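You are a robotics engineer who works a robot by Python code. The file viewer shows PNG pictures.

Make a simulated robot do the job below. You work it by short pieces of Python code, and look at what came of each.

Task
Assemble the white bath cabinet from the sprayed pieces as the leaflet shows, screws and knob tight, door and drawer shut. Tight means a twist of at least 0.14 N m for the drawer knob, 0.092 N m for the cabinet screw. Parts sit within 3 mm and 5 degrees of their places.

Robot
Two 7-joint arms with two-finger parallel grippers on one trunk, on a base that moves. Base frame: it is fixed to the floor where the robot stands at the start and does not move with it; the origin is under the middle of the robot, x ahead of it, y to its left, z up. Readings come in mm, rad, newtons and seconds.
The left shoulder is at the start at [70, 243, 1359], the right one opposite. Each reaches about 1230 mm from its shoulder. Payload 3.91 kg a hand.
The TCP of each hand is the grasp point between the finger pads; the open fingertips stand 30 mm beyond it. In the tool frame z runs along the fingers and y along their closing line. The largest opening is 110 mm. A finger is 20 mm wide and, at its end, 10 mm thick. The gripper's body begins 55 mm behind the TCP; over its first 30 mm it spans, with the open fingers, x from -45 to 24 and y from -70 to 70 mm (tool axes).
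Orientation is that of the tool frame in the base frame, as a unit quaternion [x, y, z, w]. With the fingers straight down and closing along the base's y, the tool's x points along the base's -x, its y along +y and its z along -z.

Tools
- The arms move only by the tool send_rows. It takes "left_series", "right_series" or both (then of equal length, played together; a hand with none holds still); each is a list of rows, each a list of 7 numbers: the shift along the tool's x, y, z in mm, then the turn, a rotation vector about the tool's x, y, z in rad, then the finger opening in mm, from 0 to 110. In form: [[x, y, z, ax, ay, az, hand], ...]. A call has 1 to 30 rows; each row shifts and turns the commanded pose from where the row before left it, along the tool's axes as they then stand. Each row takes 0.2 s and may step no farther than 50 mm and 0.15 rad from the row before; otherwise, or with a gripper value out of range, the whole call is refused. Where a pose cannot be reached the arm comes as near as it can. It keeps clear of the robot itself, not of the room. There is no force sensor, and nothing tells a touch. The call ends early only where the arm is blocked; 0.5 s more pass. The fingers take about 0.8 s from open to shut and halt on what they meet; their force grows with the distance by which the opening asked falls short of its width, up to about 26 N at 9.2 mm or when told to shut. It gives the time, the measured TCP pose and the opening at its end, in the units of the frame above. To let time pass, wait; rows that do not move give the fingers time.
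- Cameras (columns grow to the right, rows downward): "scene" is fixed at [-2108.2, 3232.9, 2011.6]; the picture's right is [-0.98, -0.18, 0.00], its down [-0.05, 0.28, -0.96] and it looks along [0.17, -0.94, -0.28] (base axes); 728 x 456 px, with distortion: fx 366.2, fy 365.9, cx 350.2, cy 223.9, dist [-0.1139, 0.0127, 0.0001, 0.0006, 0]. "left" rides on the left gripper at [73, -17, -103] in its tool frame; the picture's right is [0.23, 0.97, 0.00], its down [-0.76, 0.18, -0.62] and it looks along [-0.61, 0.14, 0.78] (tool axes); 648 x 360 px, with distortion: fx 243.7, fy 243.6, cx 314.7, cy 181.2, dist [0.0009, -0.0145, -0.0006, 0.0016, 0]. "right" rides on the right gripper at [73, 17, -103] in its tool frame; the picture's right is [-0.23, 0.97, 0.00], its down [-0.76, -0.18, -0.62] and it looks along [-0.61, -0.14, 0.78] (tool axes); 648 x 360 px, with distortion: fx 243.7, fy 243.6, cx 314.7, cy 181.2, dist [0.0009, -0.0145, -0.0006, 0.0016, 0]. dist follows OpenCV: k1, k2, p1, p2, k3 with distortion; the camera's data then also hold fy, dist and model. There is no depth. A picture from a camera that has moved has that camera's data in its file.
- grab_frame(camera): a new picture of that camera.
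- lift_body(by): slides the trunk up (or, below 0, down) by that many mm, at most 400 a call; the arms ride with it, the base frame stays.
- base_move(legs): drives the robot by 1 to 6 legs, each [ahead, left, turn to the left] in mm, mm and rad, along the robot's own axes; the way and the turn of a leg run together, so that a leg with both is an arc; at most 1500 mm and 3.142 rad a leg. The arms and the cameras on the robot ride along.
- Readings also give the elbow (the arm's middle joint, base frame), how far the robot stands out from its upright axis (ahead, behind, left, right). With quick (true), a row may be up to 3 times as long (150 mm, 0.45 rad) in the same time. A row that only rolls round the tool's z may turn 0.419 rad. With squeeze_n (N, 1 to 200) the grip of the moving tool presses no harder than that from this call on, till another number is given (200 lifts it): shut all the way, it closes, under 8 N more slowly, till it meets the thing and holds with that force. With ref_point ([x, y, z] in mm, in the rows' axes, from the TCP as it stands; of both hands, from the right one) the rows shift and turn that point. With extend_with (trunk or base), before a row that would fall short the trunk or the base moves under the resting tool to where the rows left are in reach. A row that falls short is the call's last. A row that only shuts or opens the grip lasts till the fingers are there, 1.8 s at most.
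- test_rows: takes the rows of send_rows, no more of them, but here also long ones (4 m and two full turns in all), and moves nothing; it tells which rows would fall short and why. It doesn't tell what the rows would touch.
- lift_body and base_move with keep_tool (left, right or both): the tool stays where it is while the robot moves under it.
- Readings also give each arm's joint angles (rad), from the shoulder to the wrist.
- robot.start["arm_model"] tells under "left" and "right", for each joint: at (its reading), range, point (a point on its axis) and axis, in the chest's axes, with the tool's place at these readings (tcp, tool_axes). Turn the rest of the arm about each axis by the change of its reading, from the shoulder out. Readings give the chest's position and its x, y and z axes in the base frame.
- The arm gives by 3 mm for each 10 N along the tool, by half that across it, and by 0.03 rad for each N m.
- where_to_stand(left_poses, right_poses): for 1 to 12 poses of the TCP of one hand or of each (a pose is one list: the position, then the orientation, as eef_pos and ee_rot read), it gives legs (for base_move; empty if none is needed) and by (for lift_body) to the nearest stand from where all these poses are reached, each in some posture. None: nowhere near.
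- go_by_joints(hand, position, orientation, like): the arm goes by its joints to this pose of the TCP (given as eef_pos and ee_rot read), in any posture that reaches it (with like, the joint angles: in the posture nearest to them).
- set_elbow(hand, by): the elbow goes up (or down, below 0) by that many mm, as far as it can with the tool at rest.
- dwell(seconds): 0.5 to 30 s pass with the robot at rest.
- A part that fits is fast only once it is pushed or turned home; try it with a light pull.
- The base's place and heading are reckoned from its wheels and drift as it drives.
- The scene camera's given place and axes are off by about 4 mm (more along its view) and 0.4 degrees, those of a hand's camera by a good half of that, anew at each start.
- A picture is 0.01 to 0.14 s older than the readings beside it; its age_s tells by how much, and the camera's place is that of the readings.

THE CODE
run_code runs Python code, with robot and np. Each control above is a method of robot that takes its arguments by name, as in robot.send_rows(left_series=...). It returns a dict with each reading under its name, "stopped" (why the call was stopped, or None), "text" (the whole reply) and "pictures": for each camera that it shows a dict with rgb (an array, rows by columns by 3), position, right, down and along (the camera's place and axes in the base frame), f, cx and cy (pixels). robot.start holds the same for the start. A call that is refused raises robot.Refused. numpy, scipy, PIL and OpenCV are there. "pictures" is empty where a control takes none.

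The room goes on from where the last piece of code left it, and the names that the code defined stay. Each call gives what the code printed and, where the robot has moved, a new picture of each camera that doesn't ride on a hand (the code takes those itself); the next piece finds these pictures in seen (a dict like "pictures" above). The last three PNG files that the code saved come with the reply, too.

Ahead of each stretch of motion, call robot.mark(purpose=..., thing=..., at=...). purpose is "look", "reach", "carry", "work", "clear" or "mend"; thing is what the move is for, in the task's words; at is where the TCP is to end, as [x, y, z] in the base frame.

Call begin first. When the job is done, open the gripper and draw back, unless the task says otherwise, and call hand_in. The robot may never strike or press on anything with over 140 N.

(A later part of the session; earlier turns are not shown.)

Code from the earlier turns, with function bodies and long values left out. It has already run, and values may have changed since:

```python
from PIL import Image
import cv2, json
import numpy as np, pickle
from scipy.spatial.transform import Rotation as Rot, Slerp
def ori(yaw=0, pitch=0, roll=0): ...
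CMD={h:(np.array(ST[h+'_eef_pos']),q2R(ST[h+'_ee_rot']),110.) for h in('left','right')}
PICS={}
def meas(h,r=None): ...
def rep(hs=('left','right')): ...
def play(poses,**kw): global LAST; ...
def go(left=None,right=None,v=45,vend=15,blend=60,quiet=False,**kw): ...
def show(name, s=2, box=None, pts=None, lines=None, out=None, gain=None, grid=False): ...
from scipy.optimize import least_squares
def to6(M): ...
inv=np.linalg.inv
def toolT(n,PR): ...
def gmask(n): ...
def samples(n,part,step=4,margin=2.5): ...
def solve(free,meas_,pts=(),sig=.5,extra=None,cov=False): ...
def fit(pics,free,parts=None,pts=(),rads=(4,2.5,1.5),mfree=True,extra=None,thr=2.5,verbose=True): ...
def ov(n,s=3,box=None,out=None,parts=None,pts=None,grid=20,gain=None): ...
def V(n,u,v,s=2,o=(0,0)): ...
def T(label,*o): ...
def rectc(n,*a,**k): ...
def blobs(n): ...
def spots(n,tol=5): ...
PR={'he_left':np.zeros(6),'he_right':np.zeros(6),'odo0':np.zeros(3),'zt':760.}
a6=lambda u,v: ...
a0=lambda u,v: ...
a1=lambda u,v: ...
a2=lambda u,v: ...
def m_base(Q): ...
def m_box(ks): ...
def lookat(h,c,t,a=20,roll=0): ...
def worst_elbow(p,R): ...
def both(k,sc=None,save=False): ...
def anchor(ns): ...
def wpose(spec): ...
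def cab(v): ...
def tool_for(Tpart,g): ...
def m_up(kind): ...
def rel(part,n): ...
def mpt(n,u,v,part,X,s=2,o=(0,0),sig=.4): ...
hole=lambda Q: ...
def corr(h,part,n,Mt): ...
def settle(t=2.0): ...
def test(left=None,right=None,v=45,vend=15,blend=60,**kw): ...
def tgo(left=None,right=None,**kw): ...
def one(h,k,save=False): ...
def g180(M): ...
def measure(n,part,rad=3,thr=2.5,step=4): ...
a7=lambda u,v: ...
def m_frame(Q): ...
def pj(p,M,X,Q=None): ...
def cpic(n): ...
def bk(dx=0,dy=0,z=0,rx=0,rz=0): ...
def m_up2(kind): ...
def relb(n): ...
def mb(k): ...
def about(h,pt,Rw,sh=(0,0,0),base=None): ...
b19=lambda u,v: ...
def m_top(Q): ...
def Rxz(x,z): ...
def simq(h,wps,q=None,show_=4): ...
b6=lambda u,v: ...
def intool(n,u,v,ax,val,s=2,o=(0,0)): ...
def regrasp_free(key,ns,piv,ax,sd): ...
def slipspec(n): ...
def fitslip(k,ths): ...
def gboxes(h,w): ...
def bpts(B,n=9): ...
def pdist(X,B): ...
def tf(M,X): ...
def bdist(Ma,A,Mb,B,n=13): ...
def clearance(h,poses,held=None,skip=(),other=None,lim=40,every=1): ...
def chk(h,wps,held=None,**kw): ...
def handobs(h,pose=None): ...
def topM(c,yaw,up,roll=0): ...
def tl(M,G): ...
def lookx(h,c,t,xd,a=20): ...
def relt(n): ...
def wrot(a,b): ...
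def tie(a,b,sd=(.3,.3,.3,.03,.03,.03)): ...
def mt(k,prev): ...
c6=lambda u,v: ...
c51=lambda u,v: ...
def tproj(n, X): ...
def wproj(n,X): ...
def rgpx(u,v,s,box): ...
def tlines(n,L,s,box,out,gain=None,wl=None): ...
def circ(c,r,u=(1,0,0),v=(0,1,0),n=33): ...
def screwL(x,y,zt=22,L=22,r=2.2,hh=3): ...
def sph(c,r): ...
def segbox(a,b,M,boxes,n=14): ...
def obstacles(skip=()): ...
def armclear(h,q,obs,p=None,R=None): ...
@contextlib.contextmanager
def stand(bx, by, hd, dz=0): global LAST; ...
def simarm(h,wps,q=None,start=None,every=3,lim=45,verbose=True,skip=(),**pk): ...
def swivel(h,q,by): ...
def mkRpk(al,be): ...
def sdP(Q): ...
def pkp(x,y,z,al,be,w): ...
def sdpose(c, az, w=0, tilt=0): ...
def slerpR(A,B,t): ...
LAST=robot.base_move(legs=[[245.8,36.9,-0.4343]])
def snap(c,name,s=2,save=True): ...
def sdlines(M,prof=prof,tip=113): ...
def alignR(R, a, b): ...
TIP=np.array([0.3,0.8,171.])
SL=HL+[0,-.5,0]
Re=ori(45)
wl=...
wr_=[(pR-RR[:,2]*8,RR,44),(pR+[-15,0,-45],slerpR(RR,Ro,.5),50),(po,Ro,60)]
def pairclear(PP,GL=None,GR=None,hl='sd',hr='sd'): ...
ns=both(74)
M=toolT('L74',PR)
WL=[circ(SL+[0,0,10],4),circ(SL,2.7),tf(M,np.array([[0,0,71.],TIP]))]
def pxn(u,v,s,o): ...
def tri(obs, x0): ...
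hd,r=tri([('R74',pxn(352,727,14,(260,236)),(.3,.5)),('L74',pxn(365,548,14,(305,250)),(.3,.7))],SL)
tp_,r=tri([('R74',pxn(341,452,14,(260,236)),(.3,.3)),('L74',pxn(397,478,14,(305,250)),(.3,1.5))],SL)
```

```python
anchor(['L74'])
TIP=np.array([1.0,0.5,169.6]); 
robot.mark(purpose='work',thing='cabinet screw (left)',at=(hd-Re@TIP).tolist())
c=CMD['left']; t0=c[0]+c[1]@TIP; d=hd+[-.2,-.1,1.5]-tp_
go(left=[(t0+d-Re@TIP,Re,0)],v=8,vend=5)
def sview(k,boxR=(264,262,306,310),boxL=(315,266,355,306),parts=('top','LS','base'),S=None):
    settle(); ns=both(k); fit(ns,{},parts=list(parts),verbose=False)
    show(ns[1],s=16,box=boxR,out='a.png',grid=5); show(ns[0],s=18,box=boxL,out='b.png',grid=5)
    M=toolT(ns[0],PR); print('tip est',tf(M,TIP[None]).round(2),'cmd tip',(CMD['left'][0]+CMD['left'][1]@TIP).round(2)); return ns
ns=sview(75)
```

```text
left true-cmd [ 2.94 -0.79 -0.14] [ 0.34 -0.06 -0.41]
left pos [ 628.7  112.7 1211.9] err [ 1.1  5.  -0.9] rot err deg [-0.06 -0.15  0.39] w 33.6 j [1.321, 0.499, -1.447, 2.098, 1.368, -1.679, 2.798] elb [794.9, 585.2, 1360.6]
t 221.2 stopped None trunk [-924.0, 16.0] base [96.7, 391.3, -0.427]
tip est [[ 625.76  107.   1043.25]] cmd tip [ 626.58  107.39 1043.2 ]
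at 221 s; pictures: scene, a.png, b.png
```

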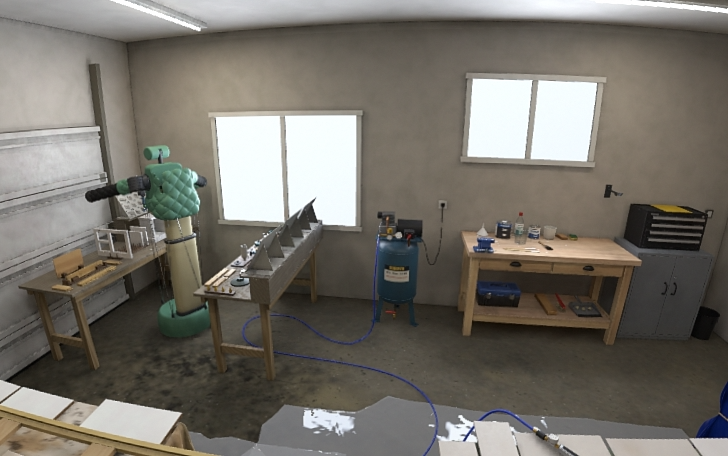

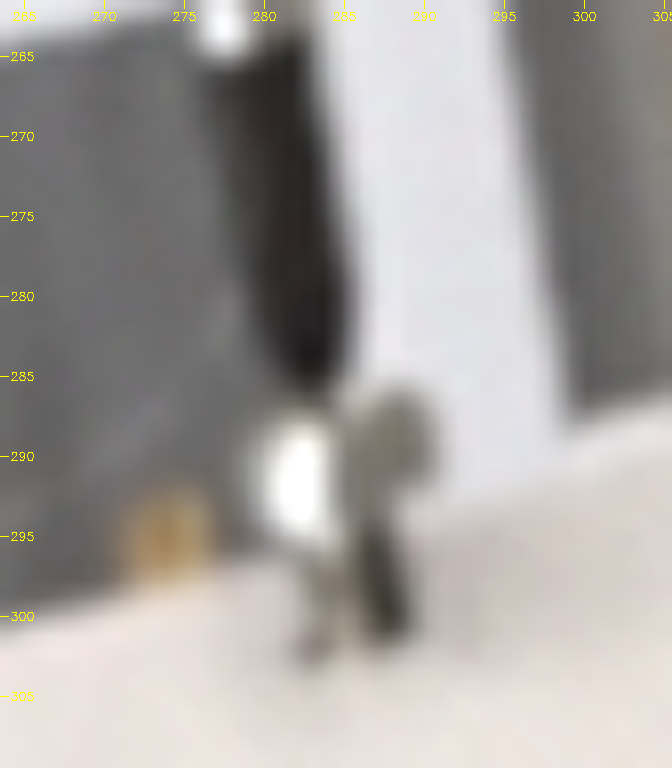

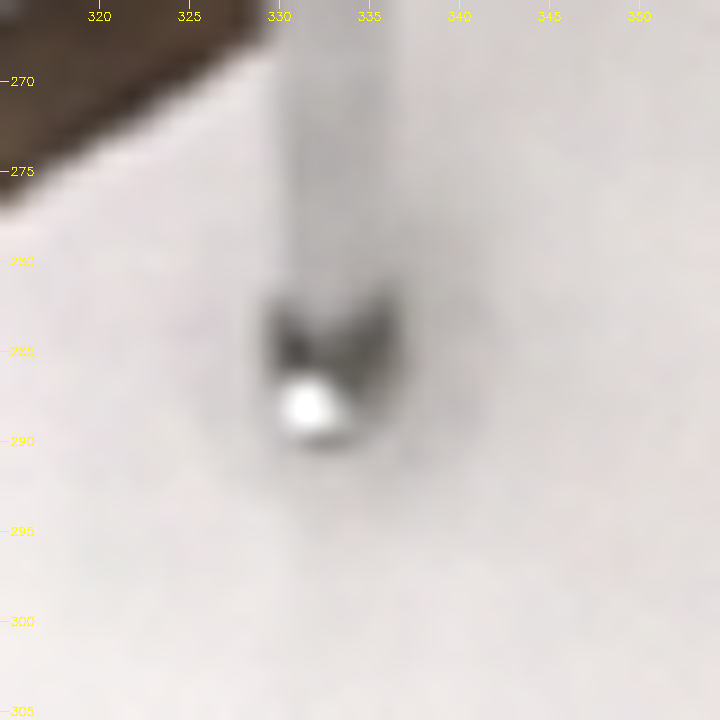

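```python
c=CMD['left']; p1=c[0]+[.8,.6,-.5]
play({'left':[(p1,c[1],0),(p1+[0,0,-2],c[1],0),(p1+[0,0,-4],c[1],0),(p1+[0,0,-5],c[1],0)]}); rep(['left'])
ns=sview(76)
```

```text
left pos [ 627.8  113.5 1209.1] err [-0.6  5.2  1.8] rot err deg [-0.26  0.02  0.39] w 33.6 j [1.316, 0.504, -1.449, 2.096, 1.365, -1.674, 2.793] elb [793.3, 591.2, 1358.9]
t 222.1 stopped None trunk [-924.0, 16.0] base [96.7, 391.3, -0.427]
tip est [[ 626.41  107.4  1040.48]] cmd tip [ 627.38  107.99 1037.7 ]
at 222 s; pictures: scene, a.png, b.png
```

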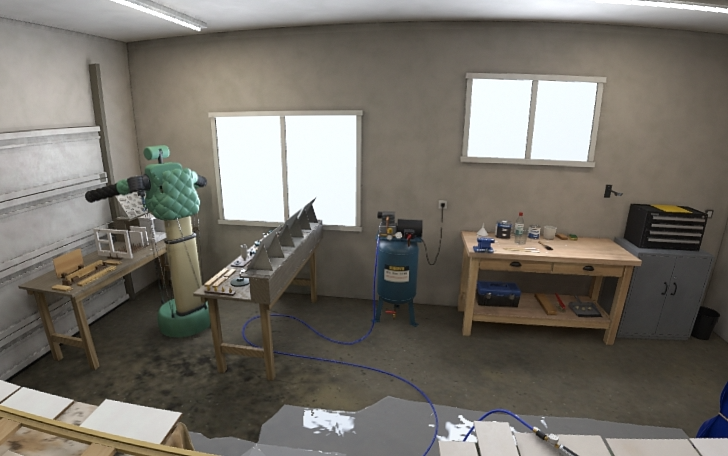

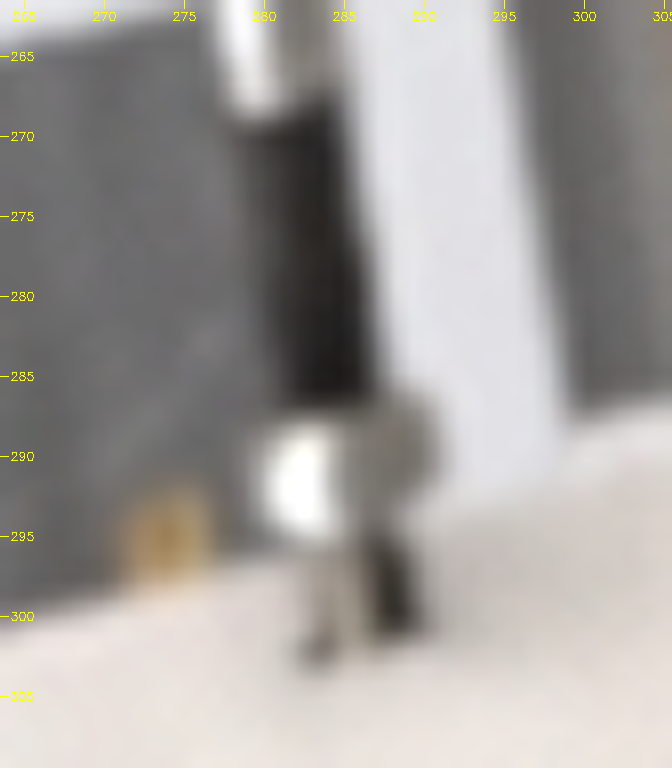

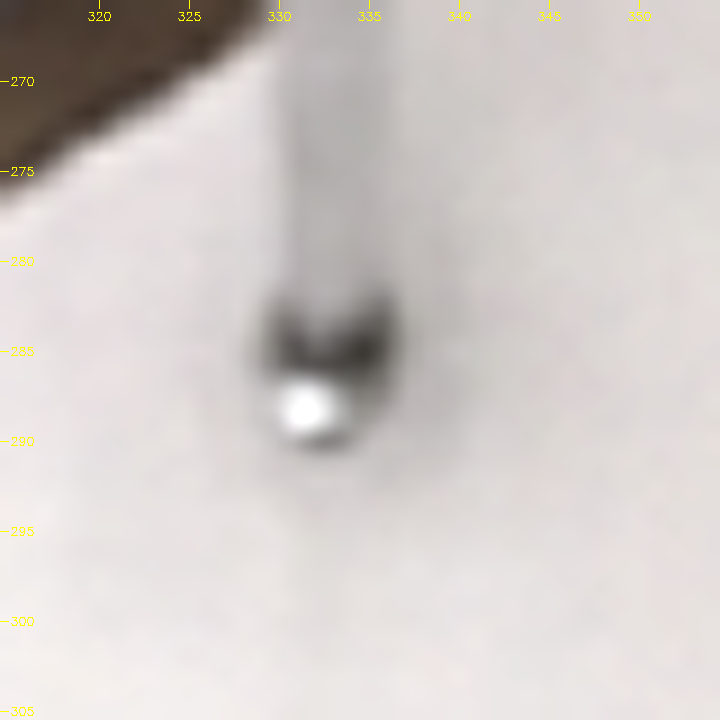

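```python
YAW=45.; TP=CMD['left'][0]+CMD['left'][1]@TIP
def sdp(yaw,tip): R=ori(yaw); return (np.array(tip)-R@TIP,R,0)
def turn(dyaw,dz=0,step=8.4,**kw):
    global YAW,TP
    n=int(np.ceil(abs(dyaw)/step)); P=[sdp(YAW+dyaw*(i+1)/n,TP+[0,0,dz*(i+1)/n]) for i in range(n)]
    ok=play({'left':P},**kw); YAW+=dyaw; TP=TP+[0,0,dz]; rep(['left']); return ok
turn(-120)
ns=sview(77)
```

```text
left pos [ 628.8  111.7 1208.8] err [1.6 4.8 1.5] rot err deg [-0.39 -0.13  0.53] w 33.6 j [1.424, 0.506, -1.559, 2.098, 1.414, -1.576, 0.719] elb [801.9, 586.0, 1403.3]
t 225.6 stopped None trunk [-924.0, 16.0] base [96.7, 391.4, -0.427]
tip est [[ 626.19  106.91 1039.5 ]] cmd tip [ 627.38  107.99 1037.7 ]
at 226 s; pictures: scene, a.png, b.png
```

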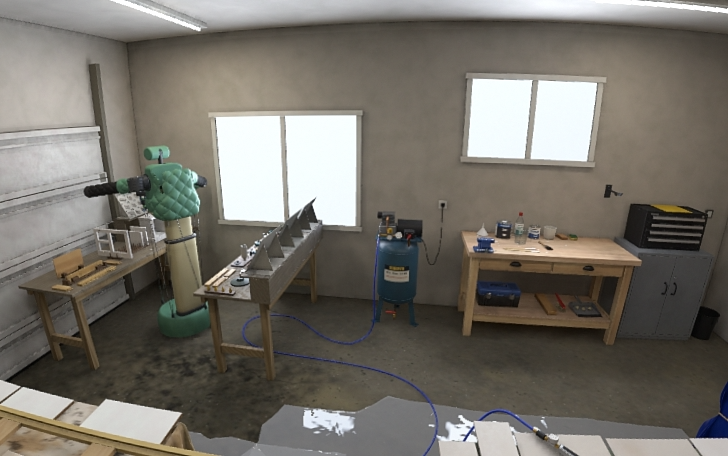

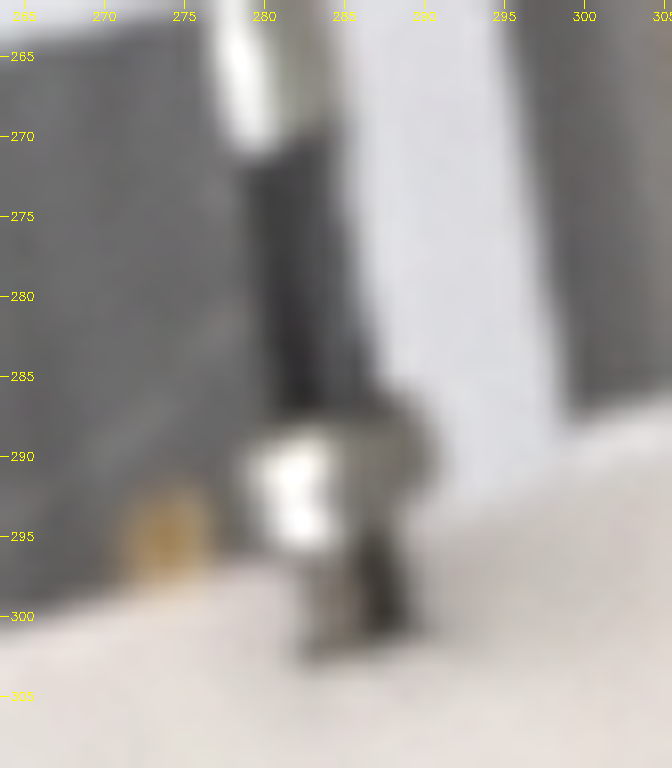

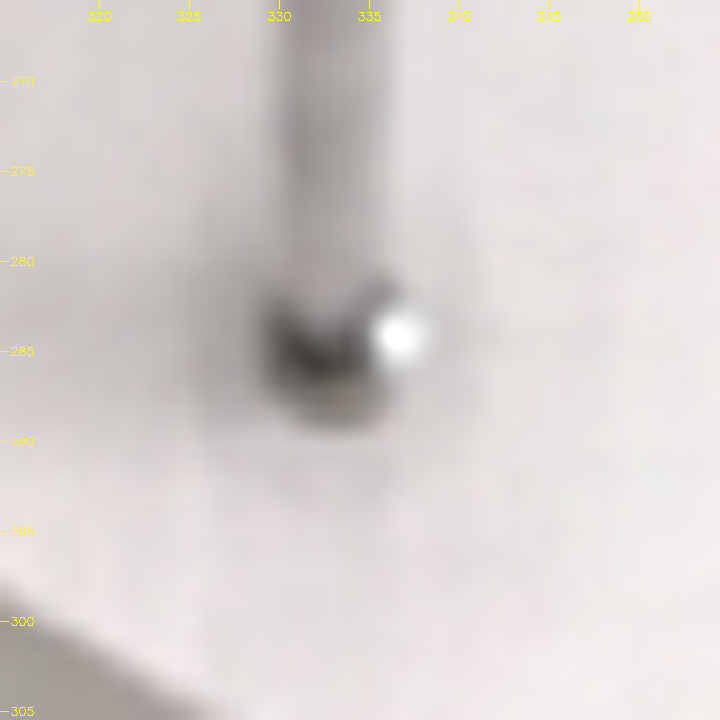

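```python
def roll(dyaw,dz=0,step=.40,pre=(),post=(),**kw):
    # roll about the screwdriver's axis; pre/post: extra rises (mm, + is up) before / after
    global YAW,TP,LAST
    a=-np.radians(dyaw); n=int(np.ceil(abs(a)/step))
    rows=[[0,0,-float(u),0,0,0,0] for u in pre]+[[0,0,-dz/n,0,0,a/n,0]]*n+[[0,0,-float(u),0,0,0,0] for u in post]
    LAST=robot.send_rows(left_series=rows,ref_point=TIP.tolist(),**kw)
    YAW+=dyaw; TP=TP+[0,0,dz+sum(pre)+sum(post)]; CMD['left']=sdp(YAW,TP)
    if LAST['stopped'] or 'short' in LAST['text']: print('!!',LAST['text'])
    rep(['left'])
try: roll(-198,dz=-.6,step=.3)
except robot.Refused as e:
    print('refused',e); roll(-198,step=.3,pre=(-.6,))
ns=sview(78)
```

```text
left pos [ 628.1  114.6 1207.6] err [0.2 5.6 0.9] rot err deg [-0.56  0.1   0.73] w 33.3 j [1.546, 0.508, -1.698, 2.101, 1.468, -1.45, -2.721] elb [803.3, 583.4, 1462.4]
t 228.5 stopped None trunk [-924.0, 16.0] base [96.7, 391.3, -0.427]
tip est [[ 625.72  107.56 1038.38]] cmd tip [ 627.38  107.99 1037.1 ]
at 228 s; pictures: scene, a.png, b.png
```

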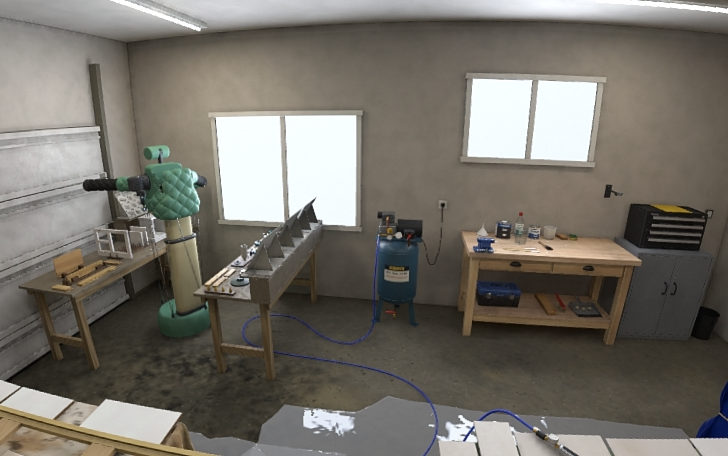

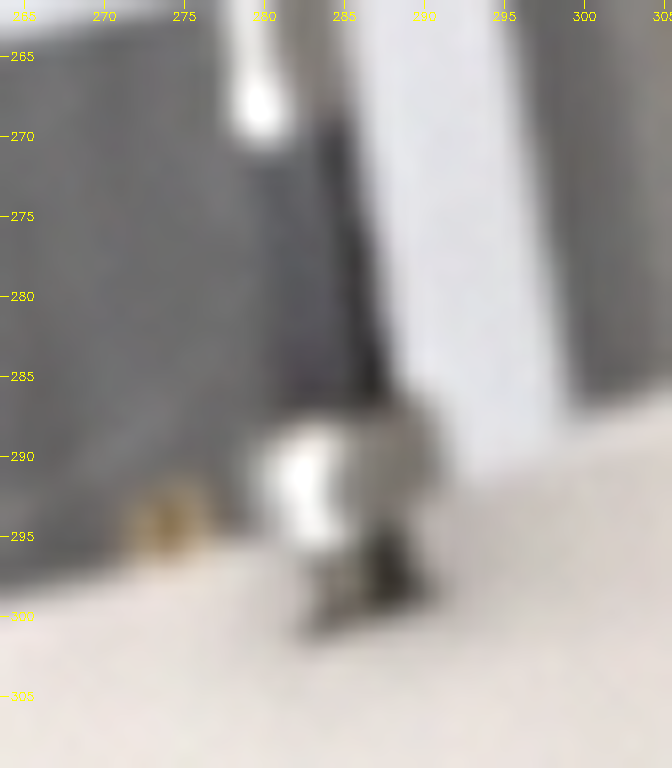

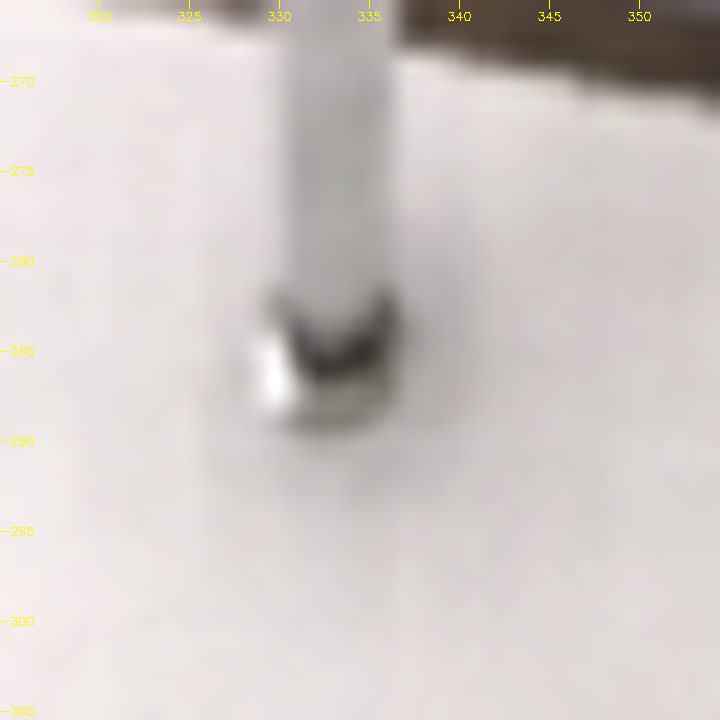

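```python
roll(274,step=.40,pre=(3,3.0))
ns=sview(79)
```

```text
left pos [ 629.1  112.8 1212. ] err [ 0.7  5.3 -0.7] rot err deg [-0.11 -0.12  0.38] w 33.6 j [1.377, 0.504, -1.508, 2.096, 1.395, -1.625, 2.039] elb [798.6, 587.8, 1388.5]
t 231.8 stopped None trunk [-924.0, 16.0] base [96.7, 391.4, -0.427]
tip est [[ 624.6   107.66 1044.18]] cmd tip [ 627.38  107.99 1043.1 ]
at 232 s; pictures: scene, a.png, b.png
```

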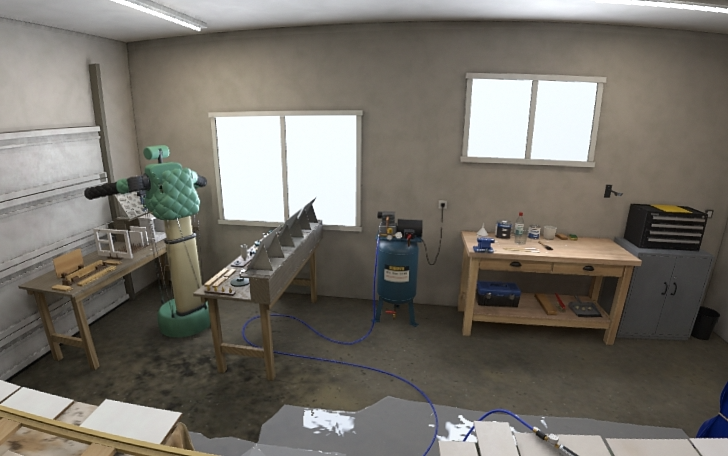

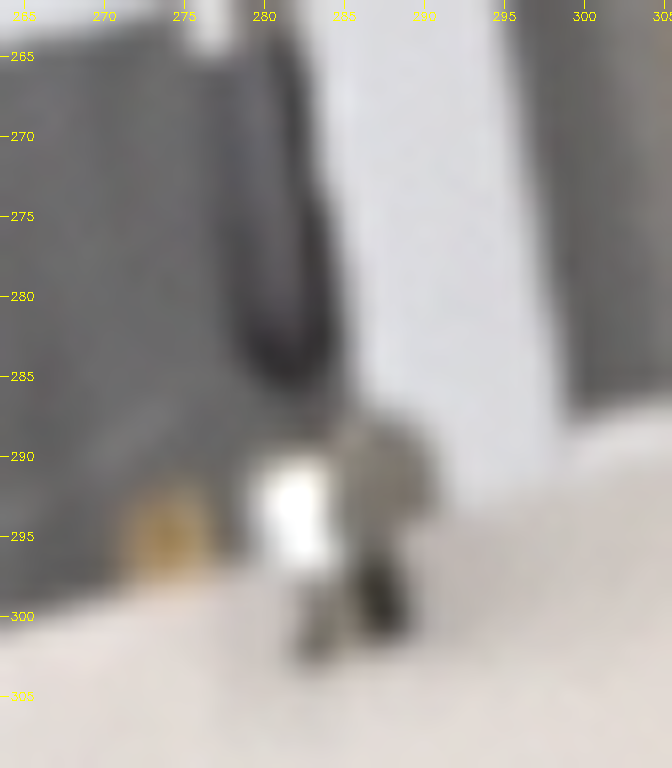

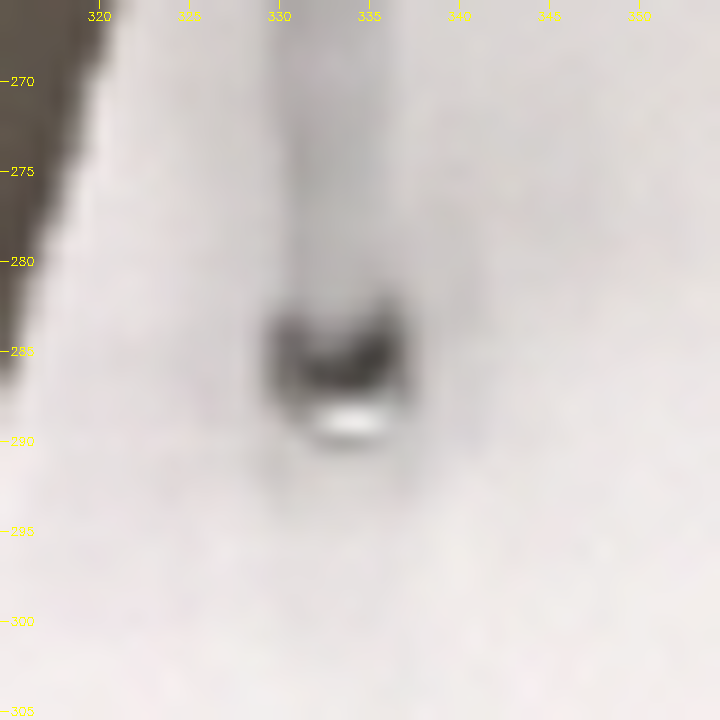

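```python
def seat(dx,dy,dz):
    global TP
    a=TP+[dx,dy,-.7]; P=[sdp(YAW,a),sdp(YAW,a+[0,0,-1.5]),sdp(YAW,a+[0,0,(dz+.7)*.65]),sdp(YAW,TP+[dx,dy,dz])]
    play({'left':P}); TP=TP+[dx,dy,dz]
seat(1.4,-.3,-6.6); rep(['left'])
ns=sview(80)
```

```text
left pos [ 631.3  113.4 1207.4] err [1.5 6.2 1.3] rot err deg [-0.11 -0.    0.38] w 33.6 j [1.37, 0.506, -1.511, 2.093, 1.388, -1.618, 2.032] elb [795.2, 588.4, 1384.5]
t 232.9 stopped None trunk [-924.0, 16.0] base [96.7, 391.3, -0.427]
tip est [[ 625.99  106.96 1039.41]] cmd tip [ 628.78  107.69 1036.5 ]
at 233 s; pictures: scene, a.png, b.png
```

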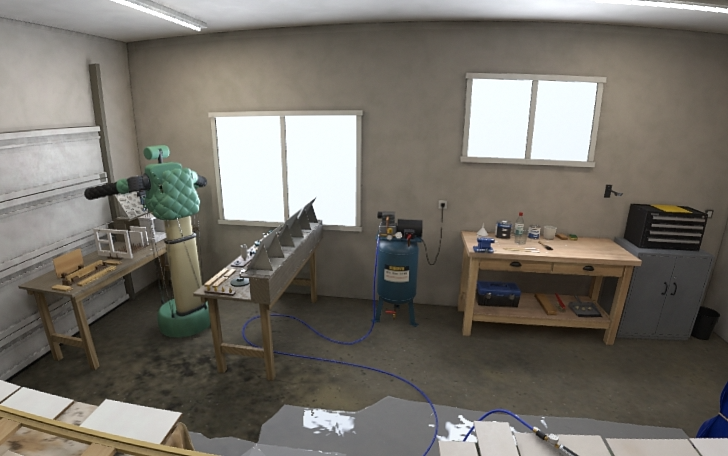

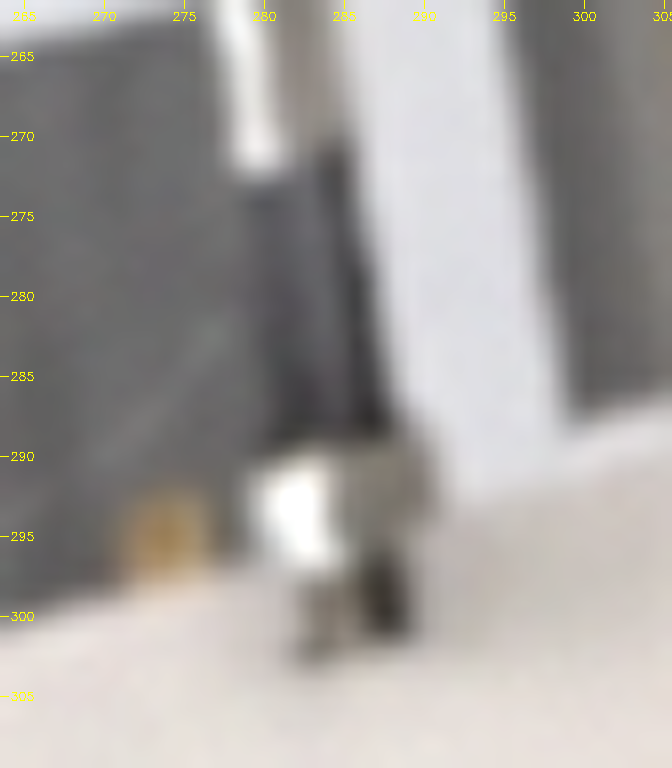

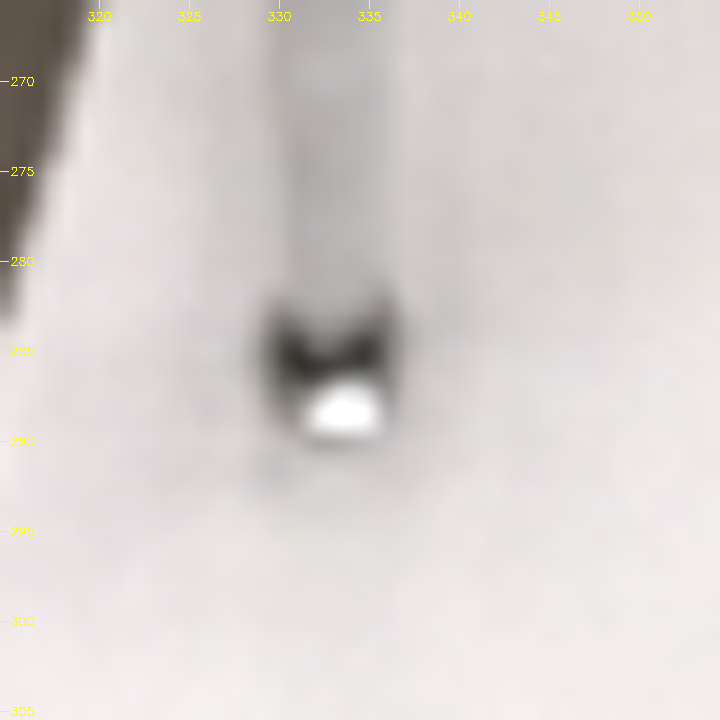

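```python
roll(-276,dz=-1.5,step=.33)
ns=sview(81)
```

```text
left pos [ 629.9  114.3 1205.5] err [0.5 5.7 0.9] rot err deg [-0.39  0.26  0.38] w 33.6 j [1.557, 0.504, -1.714, 2.094, 1.477, -1.438, -2.761] elb [807.3, 580.8, 1469.2]
t 236.4 stopped None trunk [-924.0, 16.0] base [96.7, 391.4, -0.427]
tip est [[ 625.89  107.17 1036.94]] cmd tip [ 628.78  107.69 1035.  ]
at 236 s; pictures: scene, a.png, b.png
```

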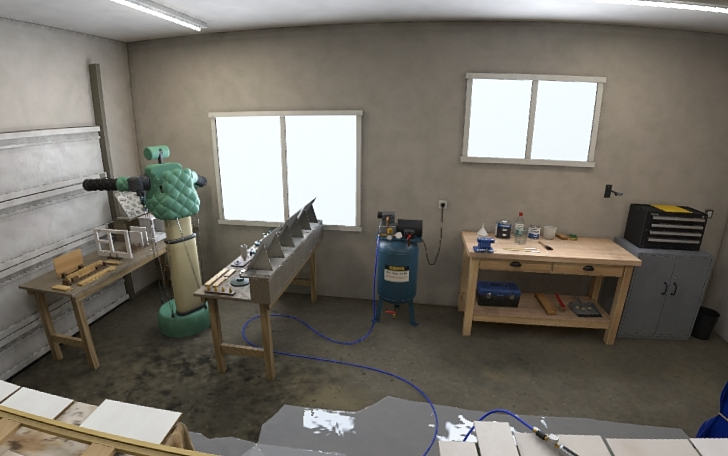

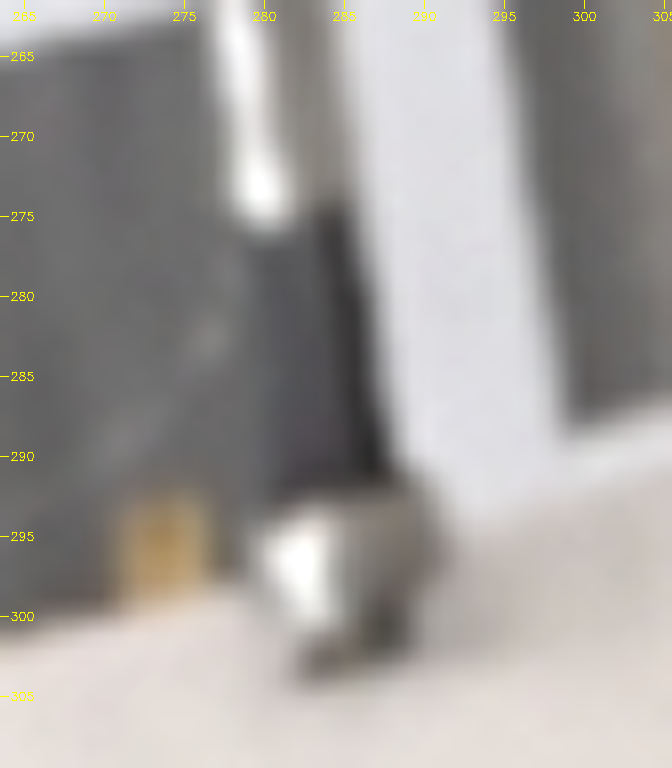

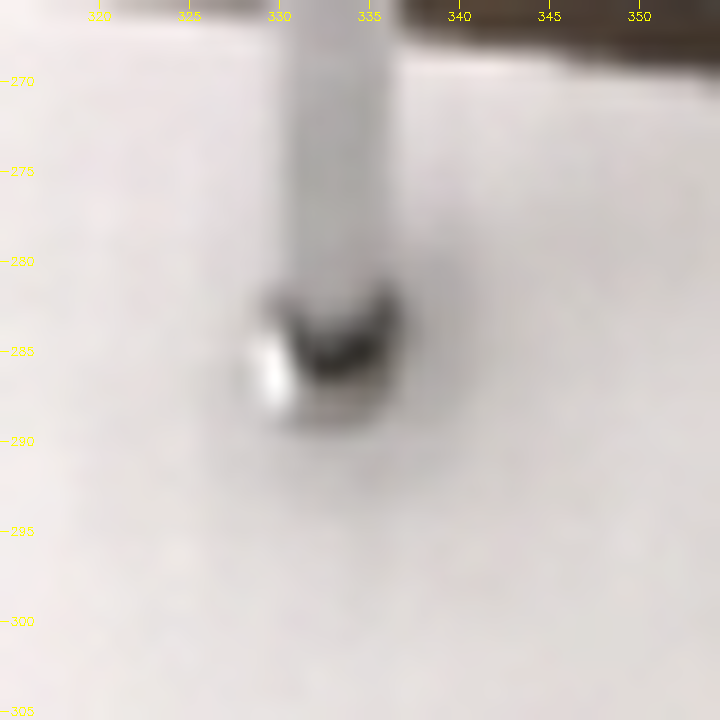

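```python
roll(274,step=.40,pre=(3,2.7))
ns=sview(82)
```

```text
left pos [ 631.8  112.5 1212.1] err [2.  5.3 1.8] rot err deg [-0.23  0.23  0.43] w 33.6 j [1.408, 0.508, -1.534, 2.094, 1.415, -1.6, 2.004] elb [800.8, 585.8, 1396.1]
t 239.7 stopped None trunk [-924.0, 16.0] base [96.7, 391.4, -0.427]
tip est [[ 626.88  107.03 1042.64]] cmd tip [ 628.78  107.69 1040.7 ]
at 240 s; pictures: scene, a.png, b.png
```

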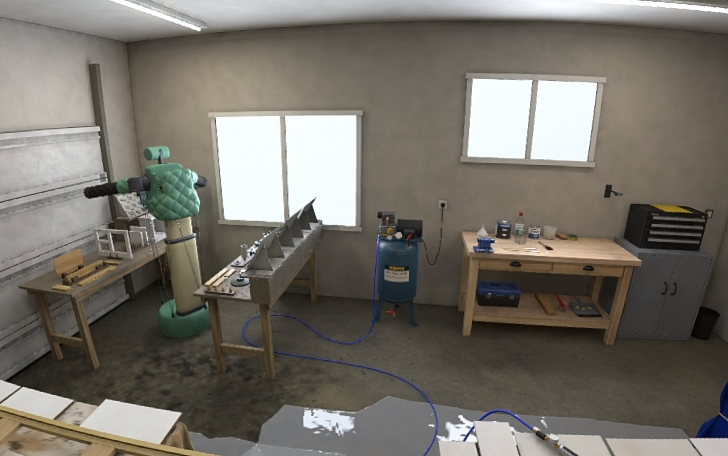

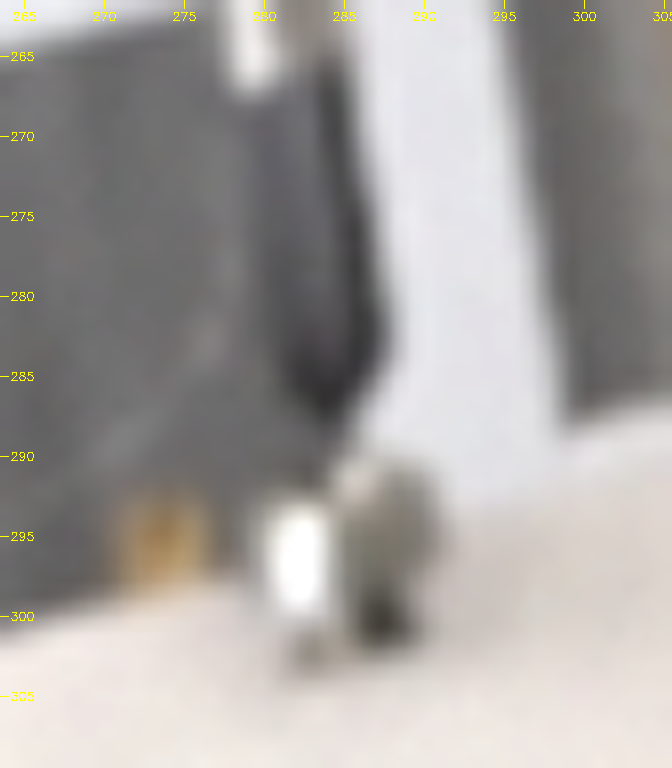

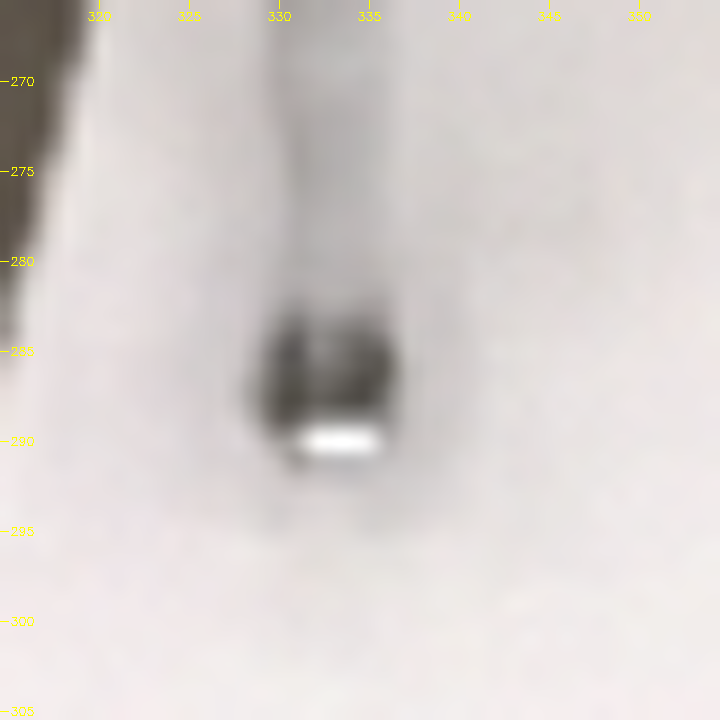

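```python
seat(-.2,.2,-7.5)
roll(-220,dz=-1.4,step=.3)
ns=sview(83,boxR=(264,266,306,314))
```

```text
left pos [ 628.5  113.6 1203.3] err [0.3 4.7 1.9] rot err deg [-0.43  0.16  0.4 ] w 33.6 j [1.555, 0.503, -1.698, 2.1, 1.478, -1.454, -1.817] elb [805.4, 584.3, 1458.4]
t 243.9 stopped None trunk [-924.0, 16.0] base [96.7, 391.3, -0.427]
tip est [[ 625.25  107.19 1034.94]] cmd tip [ 628.58  107.89 1031.8 ]
at 244 s; pictures: scene, a.png, b.png
```

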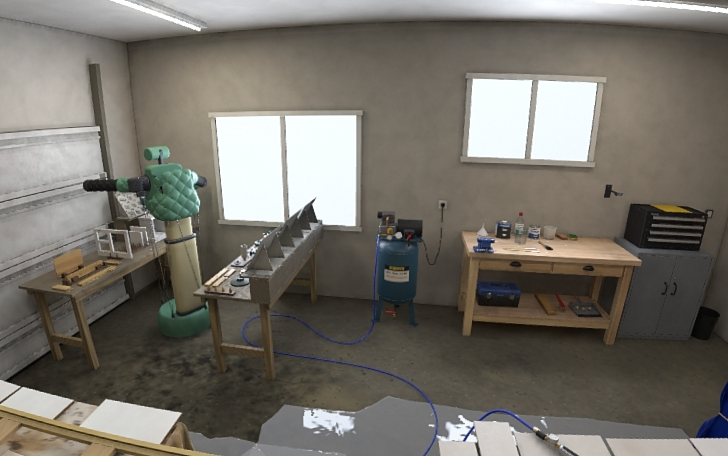

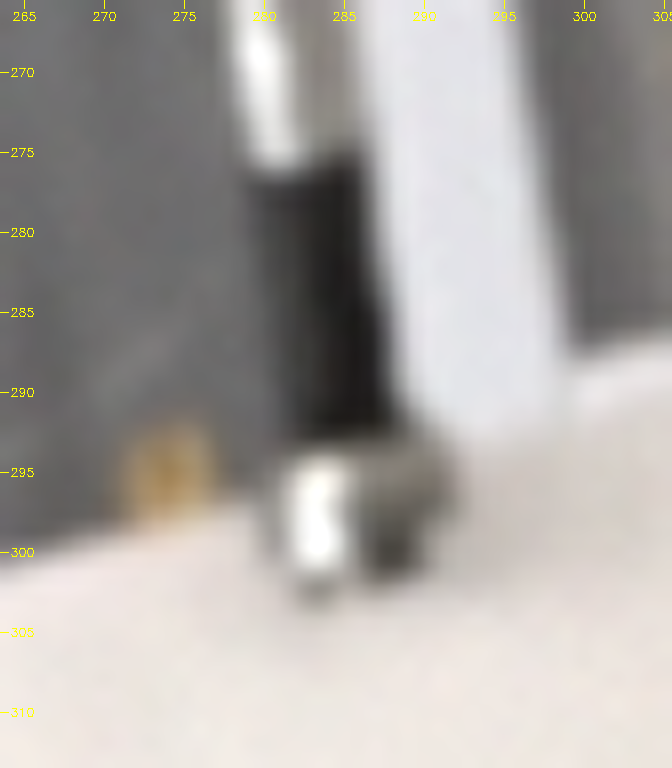

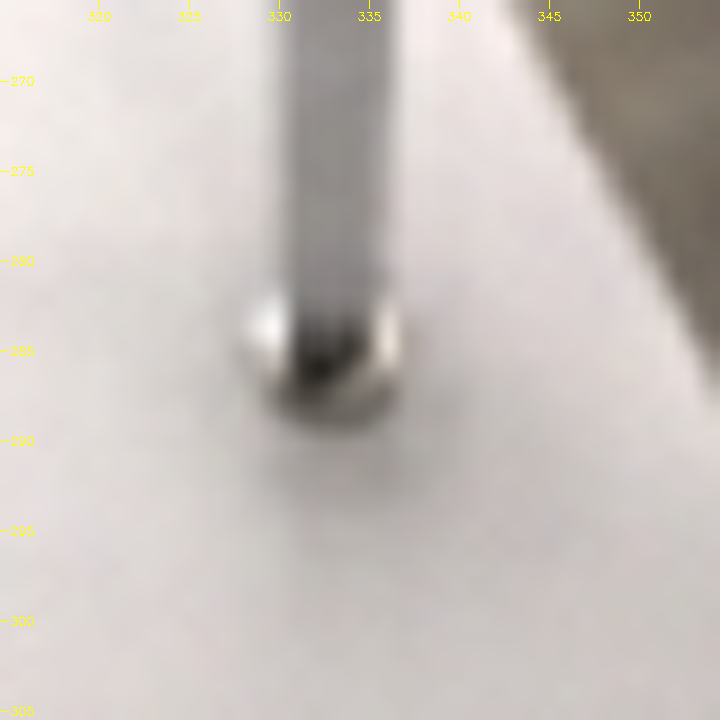

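```python
roll(-56,dz=-.3,step=.25)
ns=sview(84,boxR=(264,266,306,314)); import shutil; shutil.copy('a.png','c.png')
roll(274,step=.40,pre=(3.5,3.3))
ns=sview(85,boxR=(264,266,306,314))
```

```text
left pos [ 628.8  113.4 1203.6] err [-0.4  4.6  2.5] rot err deg [-0.4   0.11  0.19] w 33.6 j [1.571, 0.501, -1.724, 2.096, 1.48, -1.429, -2.796] elb [804.7, 583.1, 1468.8]
t 245.3 stopped None trunk [-916.0, 24.0] base [96.7, 391.4, -0.427]
tip est [[ 625.84  107.12 1035.27]] cmd tip [ 628.58  107.89 1031.5 ]
left pos [ 628.9  110.9 1207.8] err [-0.7  3.6 -0.1] rot err deg [-0.12 -0.11  0.36] w 33.6 j [1.436, 0.504, -1.569, 2.094, 1.424, -1.573, 1.976] elb [799.8, 585.3, 1407.7]
t 248.5 stopped None trunk [-916.0, 24.0] base [96.7, 391.3, -0.427]
tip est [[ 624.97  106.58 1040.51]] cmd tip [ 628.58  107.89 1038.3 ]
at 248 s; pictures: scene, c.png, a.png, b.png
```

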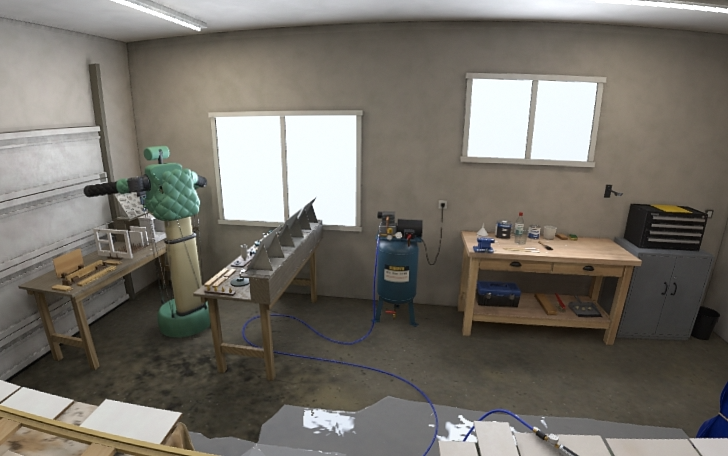

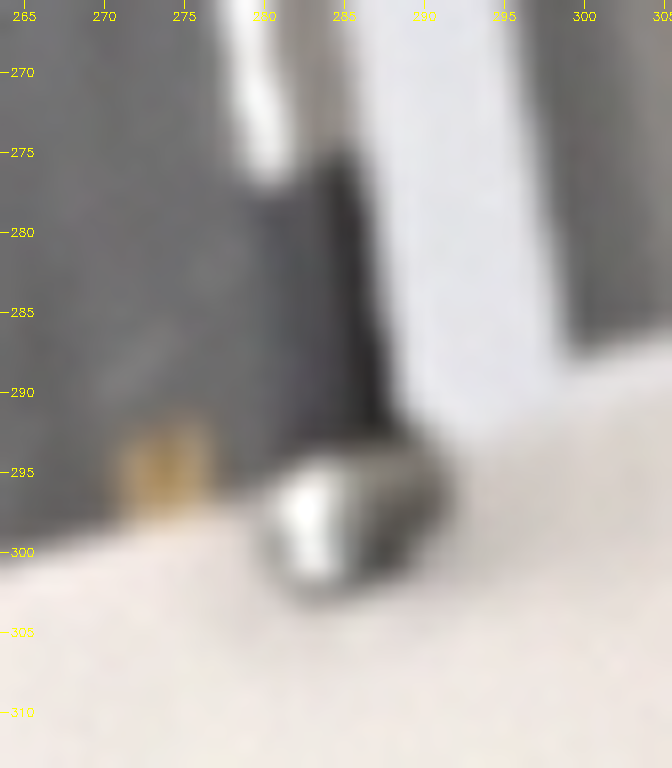

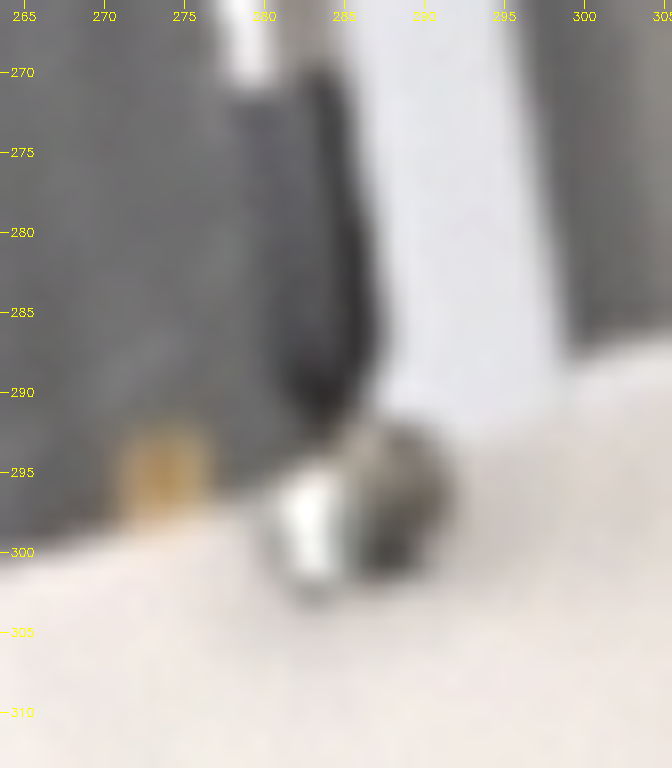

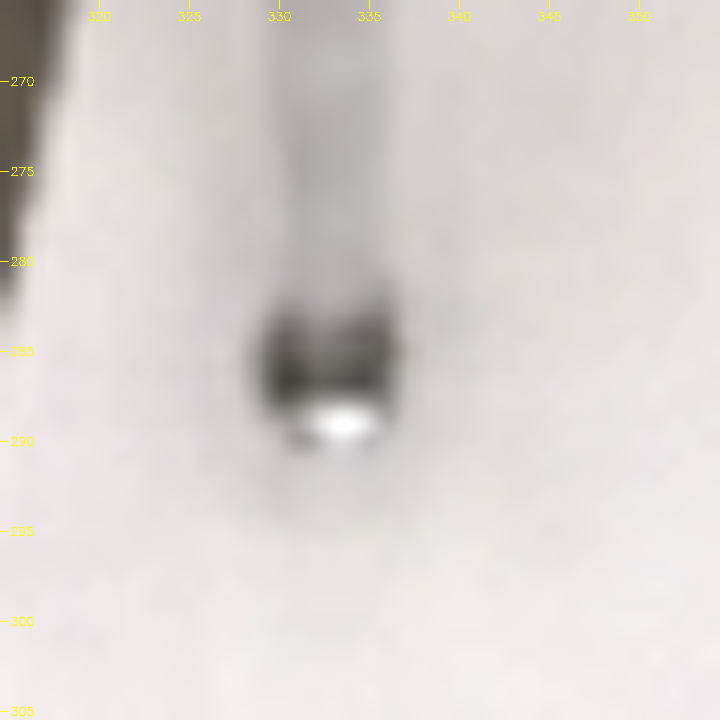

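```python
def gray(n): return PICS[n]['rgb'][::-1,::-1].astype(np.float32).mean(2)
def shiftof(n0,n1,box):
    a=gray(n0)[box[1]:box[3],box[0]:box[2]]; m=6; b=gray(n1)[box[1]-m:box[3]+m,box[0]-m:box[2]+m]
    a=cv2.resize(a,None,fx=8,fy=8,interpolation=cv2.INTER_CUBIC); b=cv2.resize(b,None,fx=8,fy=8,interpolation=cv2.INTER_CUBIC)
    r=cv2.matchTemplate(b,a,cv2.TM_CCOEFF_NORMED); y,x=np.unravel_index(r.argmax(),r.shape); return np.array([x/8-m,y/8-m]),round(float(r.max()),3)
def lag():
    p,R,w=meas('left'); return round(float(np.degrees(Rot.from_matrix(R@CMD['left'][1].T).as_rotvec())[2]),2),round(float(p[2]-CMD['left'][0][2]),1),w
def strip(names,box,s=8,out='a.png',gain=1.25):
    Image.fromarray(np.hstack([cv2.resize(np.clip(PICS[n]['rgb'][::-1,::-1][box[1]:box[3],box[0]:box[2]]*gain,0,255).astype(np.uint8),None,fx=s,fy=s,interpolation=cv2.INTER_CUBIC) for n in names])).save(out)
seat(.6,.2,-9.3); settle(1.5); both(86); print(lag())
roll(-60,dz=-.3,step=.22); settle(1.5); both(87); print(lag())
for k in(84,87): print(k,'bit',shiftof('R86','R%d'%k,(277,270,287,282)),'bg',shiftof('R86','R%d'%k,(294,282,312,298)),'handle',shiftof('L86','L%d'%k,(322,184,352,204)))
strip(['R84','R86','R87'],(270,268,302,310),14)
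```

```text
(0.14, 5.5, 33.6)
left pos [ 629.3  113.5 1205. ] err [0.1 6.5 6.7] rot err deg [-0.67  0.01  0.58] w 33.6 j [1.466, 0.51, -1.614, 2.094, 1.431, -1.522, 0.93] elb [803.2, 585.8, 1423.3]
t 251.1 stopped None trunk [-916.0, 24.0] base [96.7, 391.3, -0.427]
(0.58, 6.7, 33.6)
84 bit (array([-0.75 , -0.625]), 0.979) bg (array([-0.25 , -0.125]), 0.993) handle (array([-0.875,  0.   ]), 0.843)
87 bit (array([-0.5  , -0.375]), 0.947) bg (array([-0.25,  0.  ]), 0.994) handle (array([ 0.5 , -0.25]), 0.907)
at 251 s; pictures: scene, a.png
```

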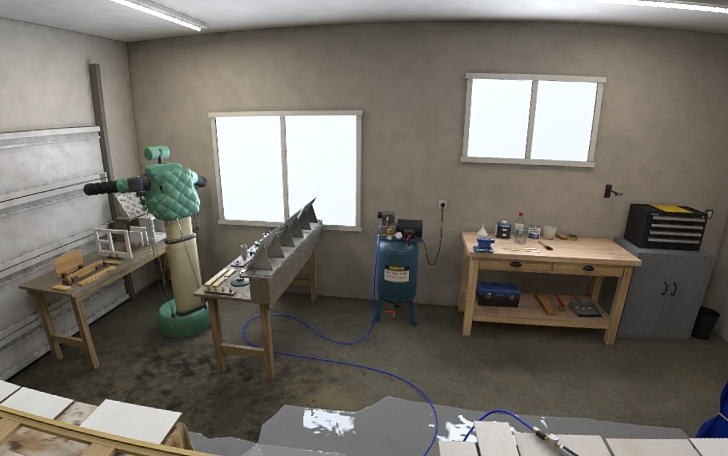

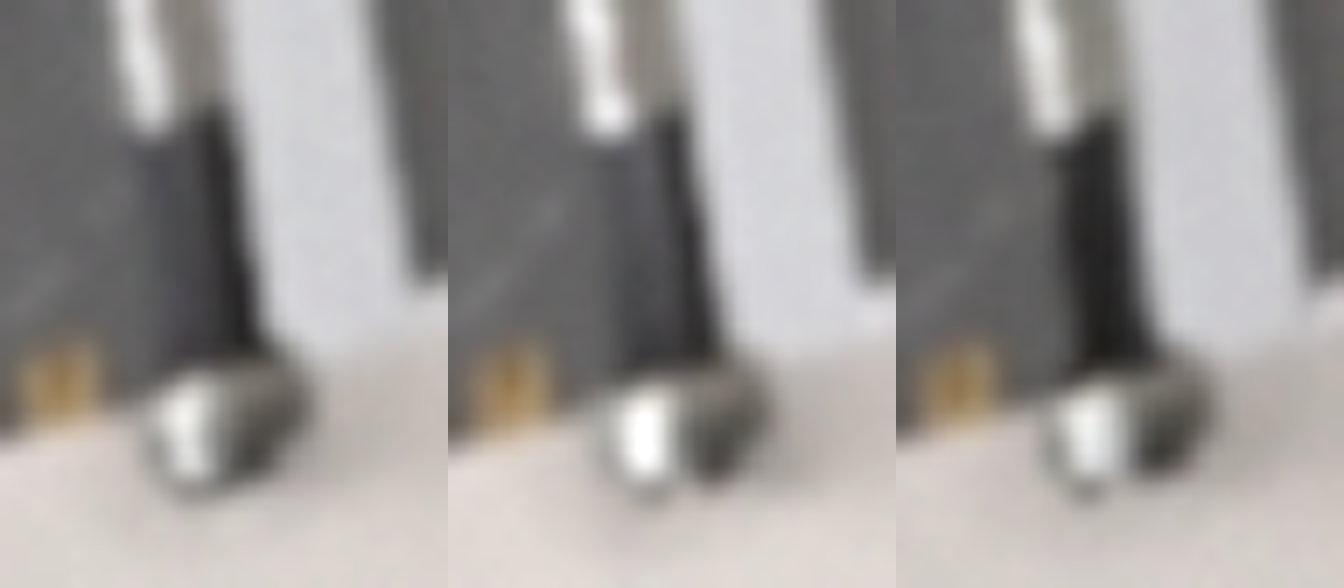

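```python
roll(-45,dz=-.2,step=.2); settle(1.5); both(88); print(lag())
for k in(88,): print(k,'bit',shiftof('R86','R%d'%k,(277,270,287,282)),'bg',shiftof('R86','R%d'%k,(294,282,312,298)),'handle',shiftof('L86','L%d'%k,(322,184,352,204)))
strip(['R84','R86','R87','R88'],(270,268,302,310),12)
strip(['L86','L87','L88'],(285,130,390,300),4,'b.png',1.1)
```

```text
left pos [ 627.5  113.  1203.7] err [-0.9  5.7  5.6] rot err deg [-0.89  0.06  0.34] w 33.6 j [1.496, 0.508, -1.642, 2.098, 1.443, -1.496, 0.15] elb [800.9, 585.5, 1435.7]
t 252.3 stopped None trunk [-921.0, 19.0] base [96.7, 391.3, -0.427]
(0.34, 5.6, 33.6)
88 bit (array([0., 0.]), 0.973) bg (array([-0.25,  0.  ]), 0.995) handle (array([ 0.25 , -0.125]), 0.903)
at 252 s; pictures: scene, a.png, b.png
```

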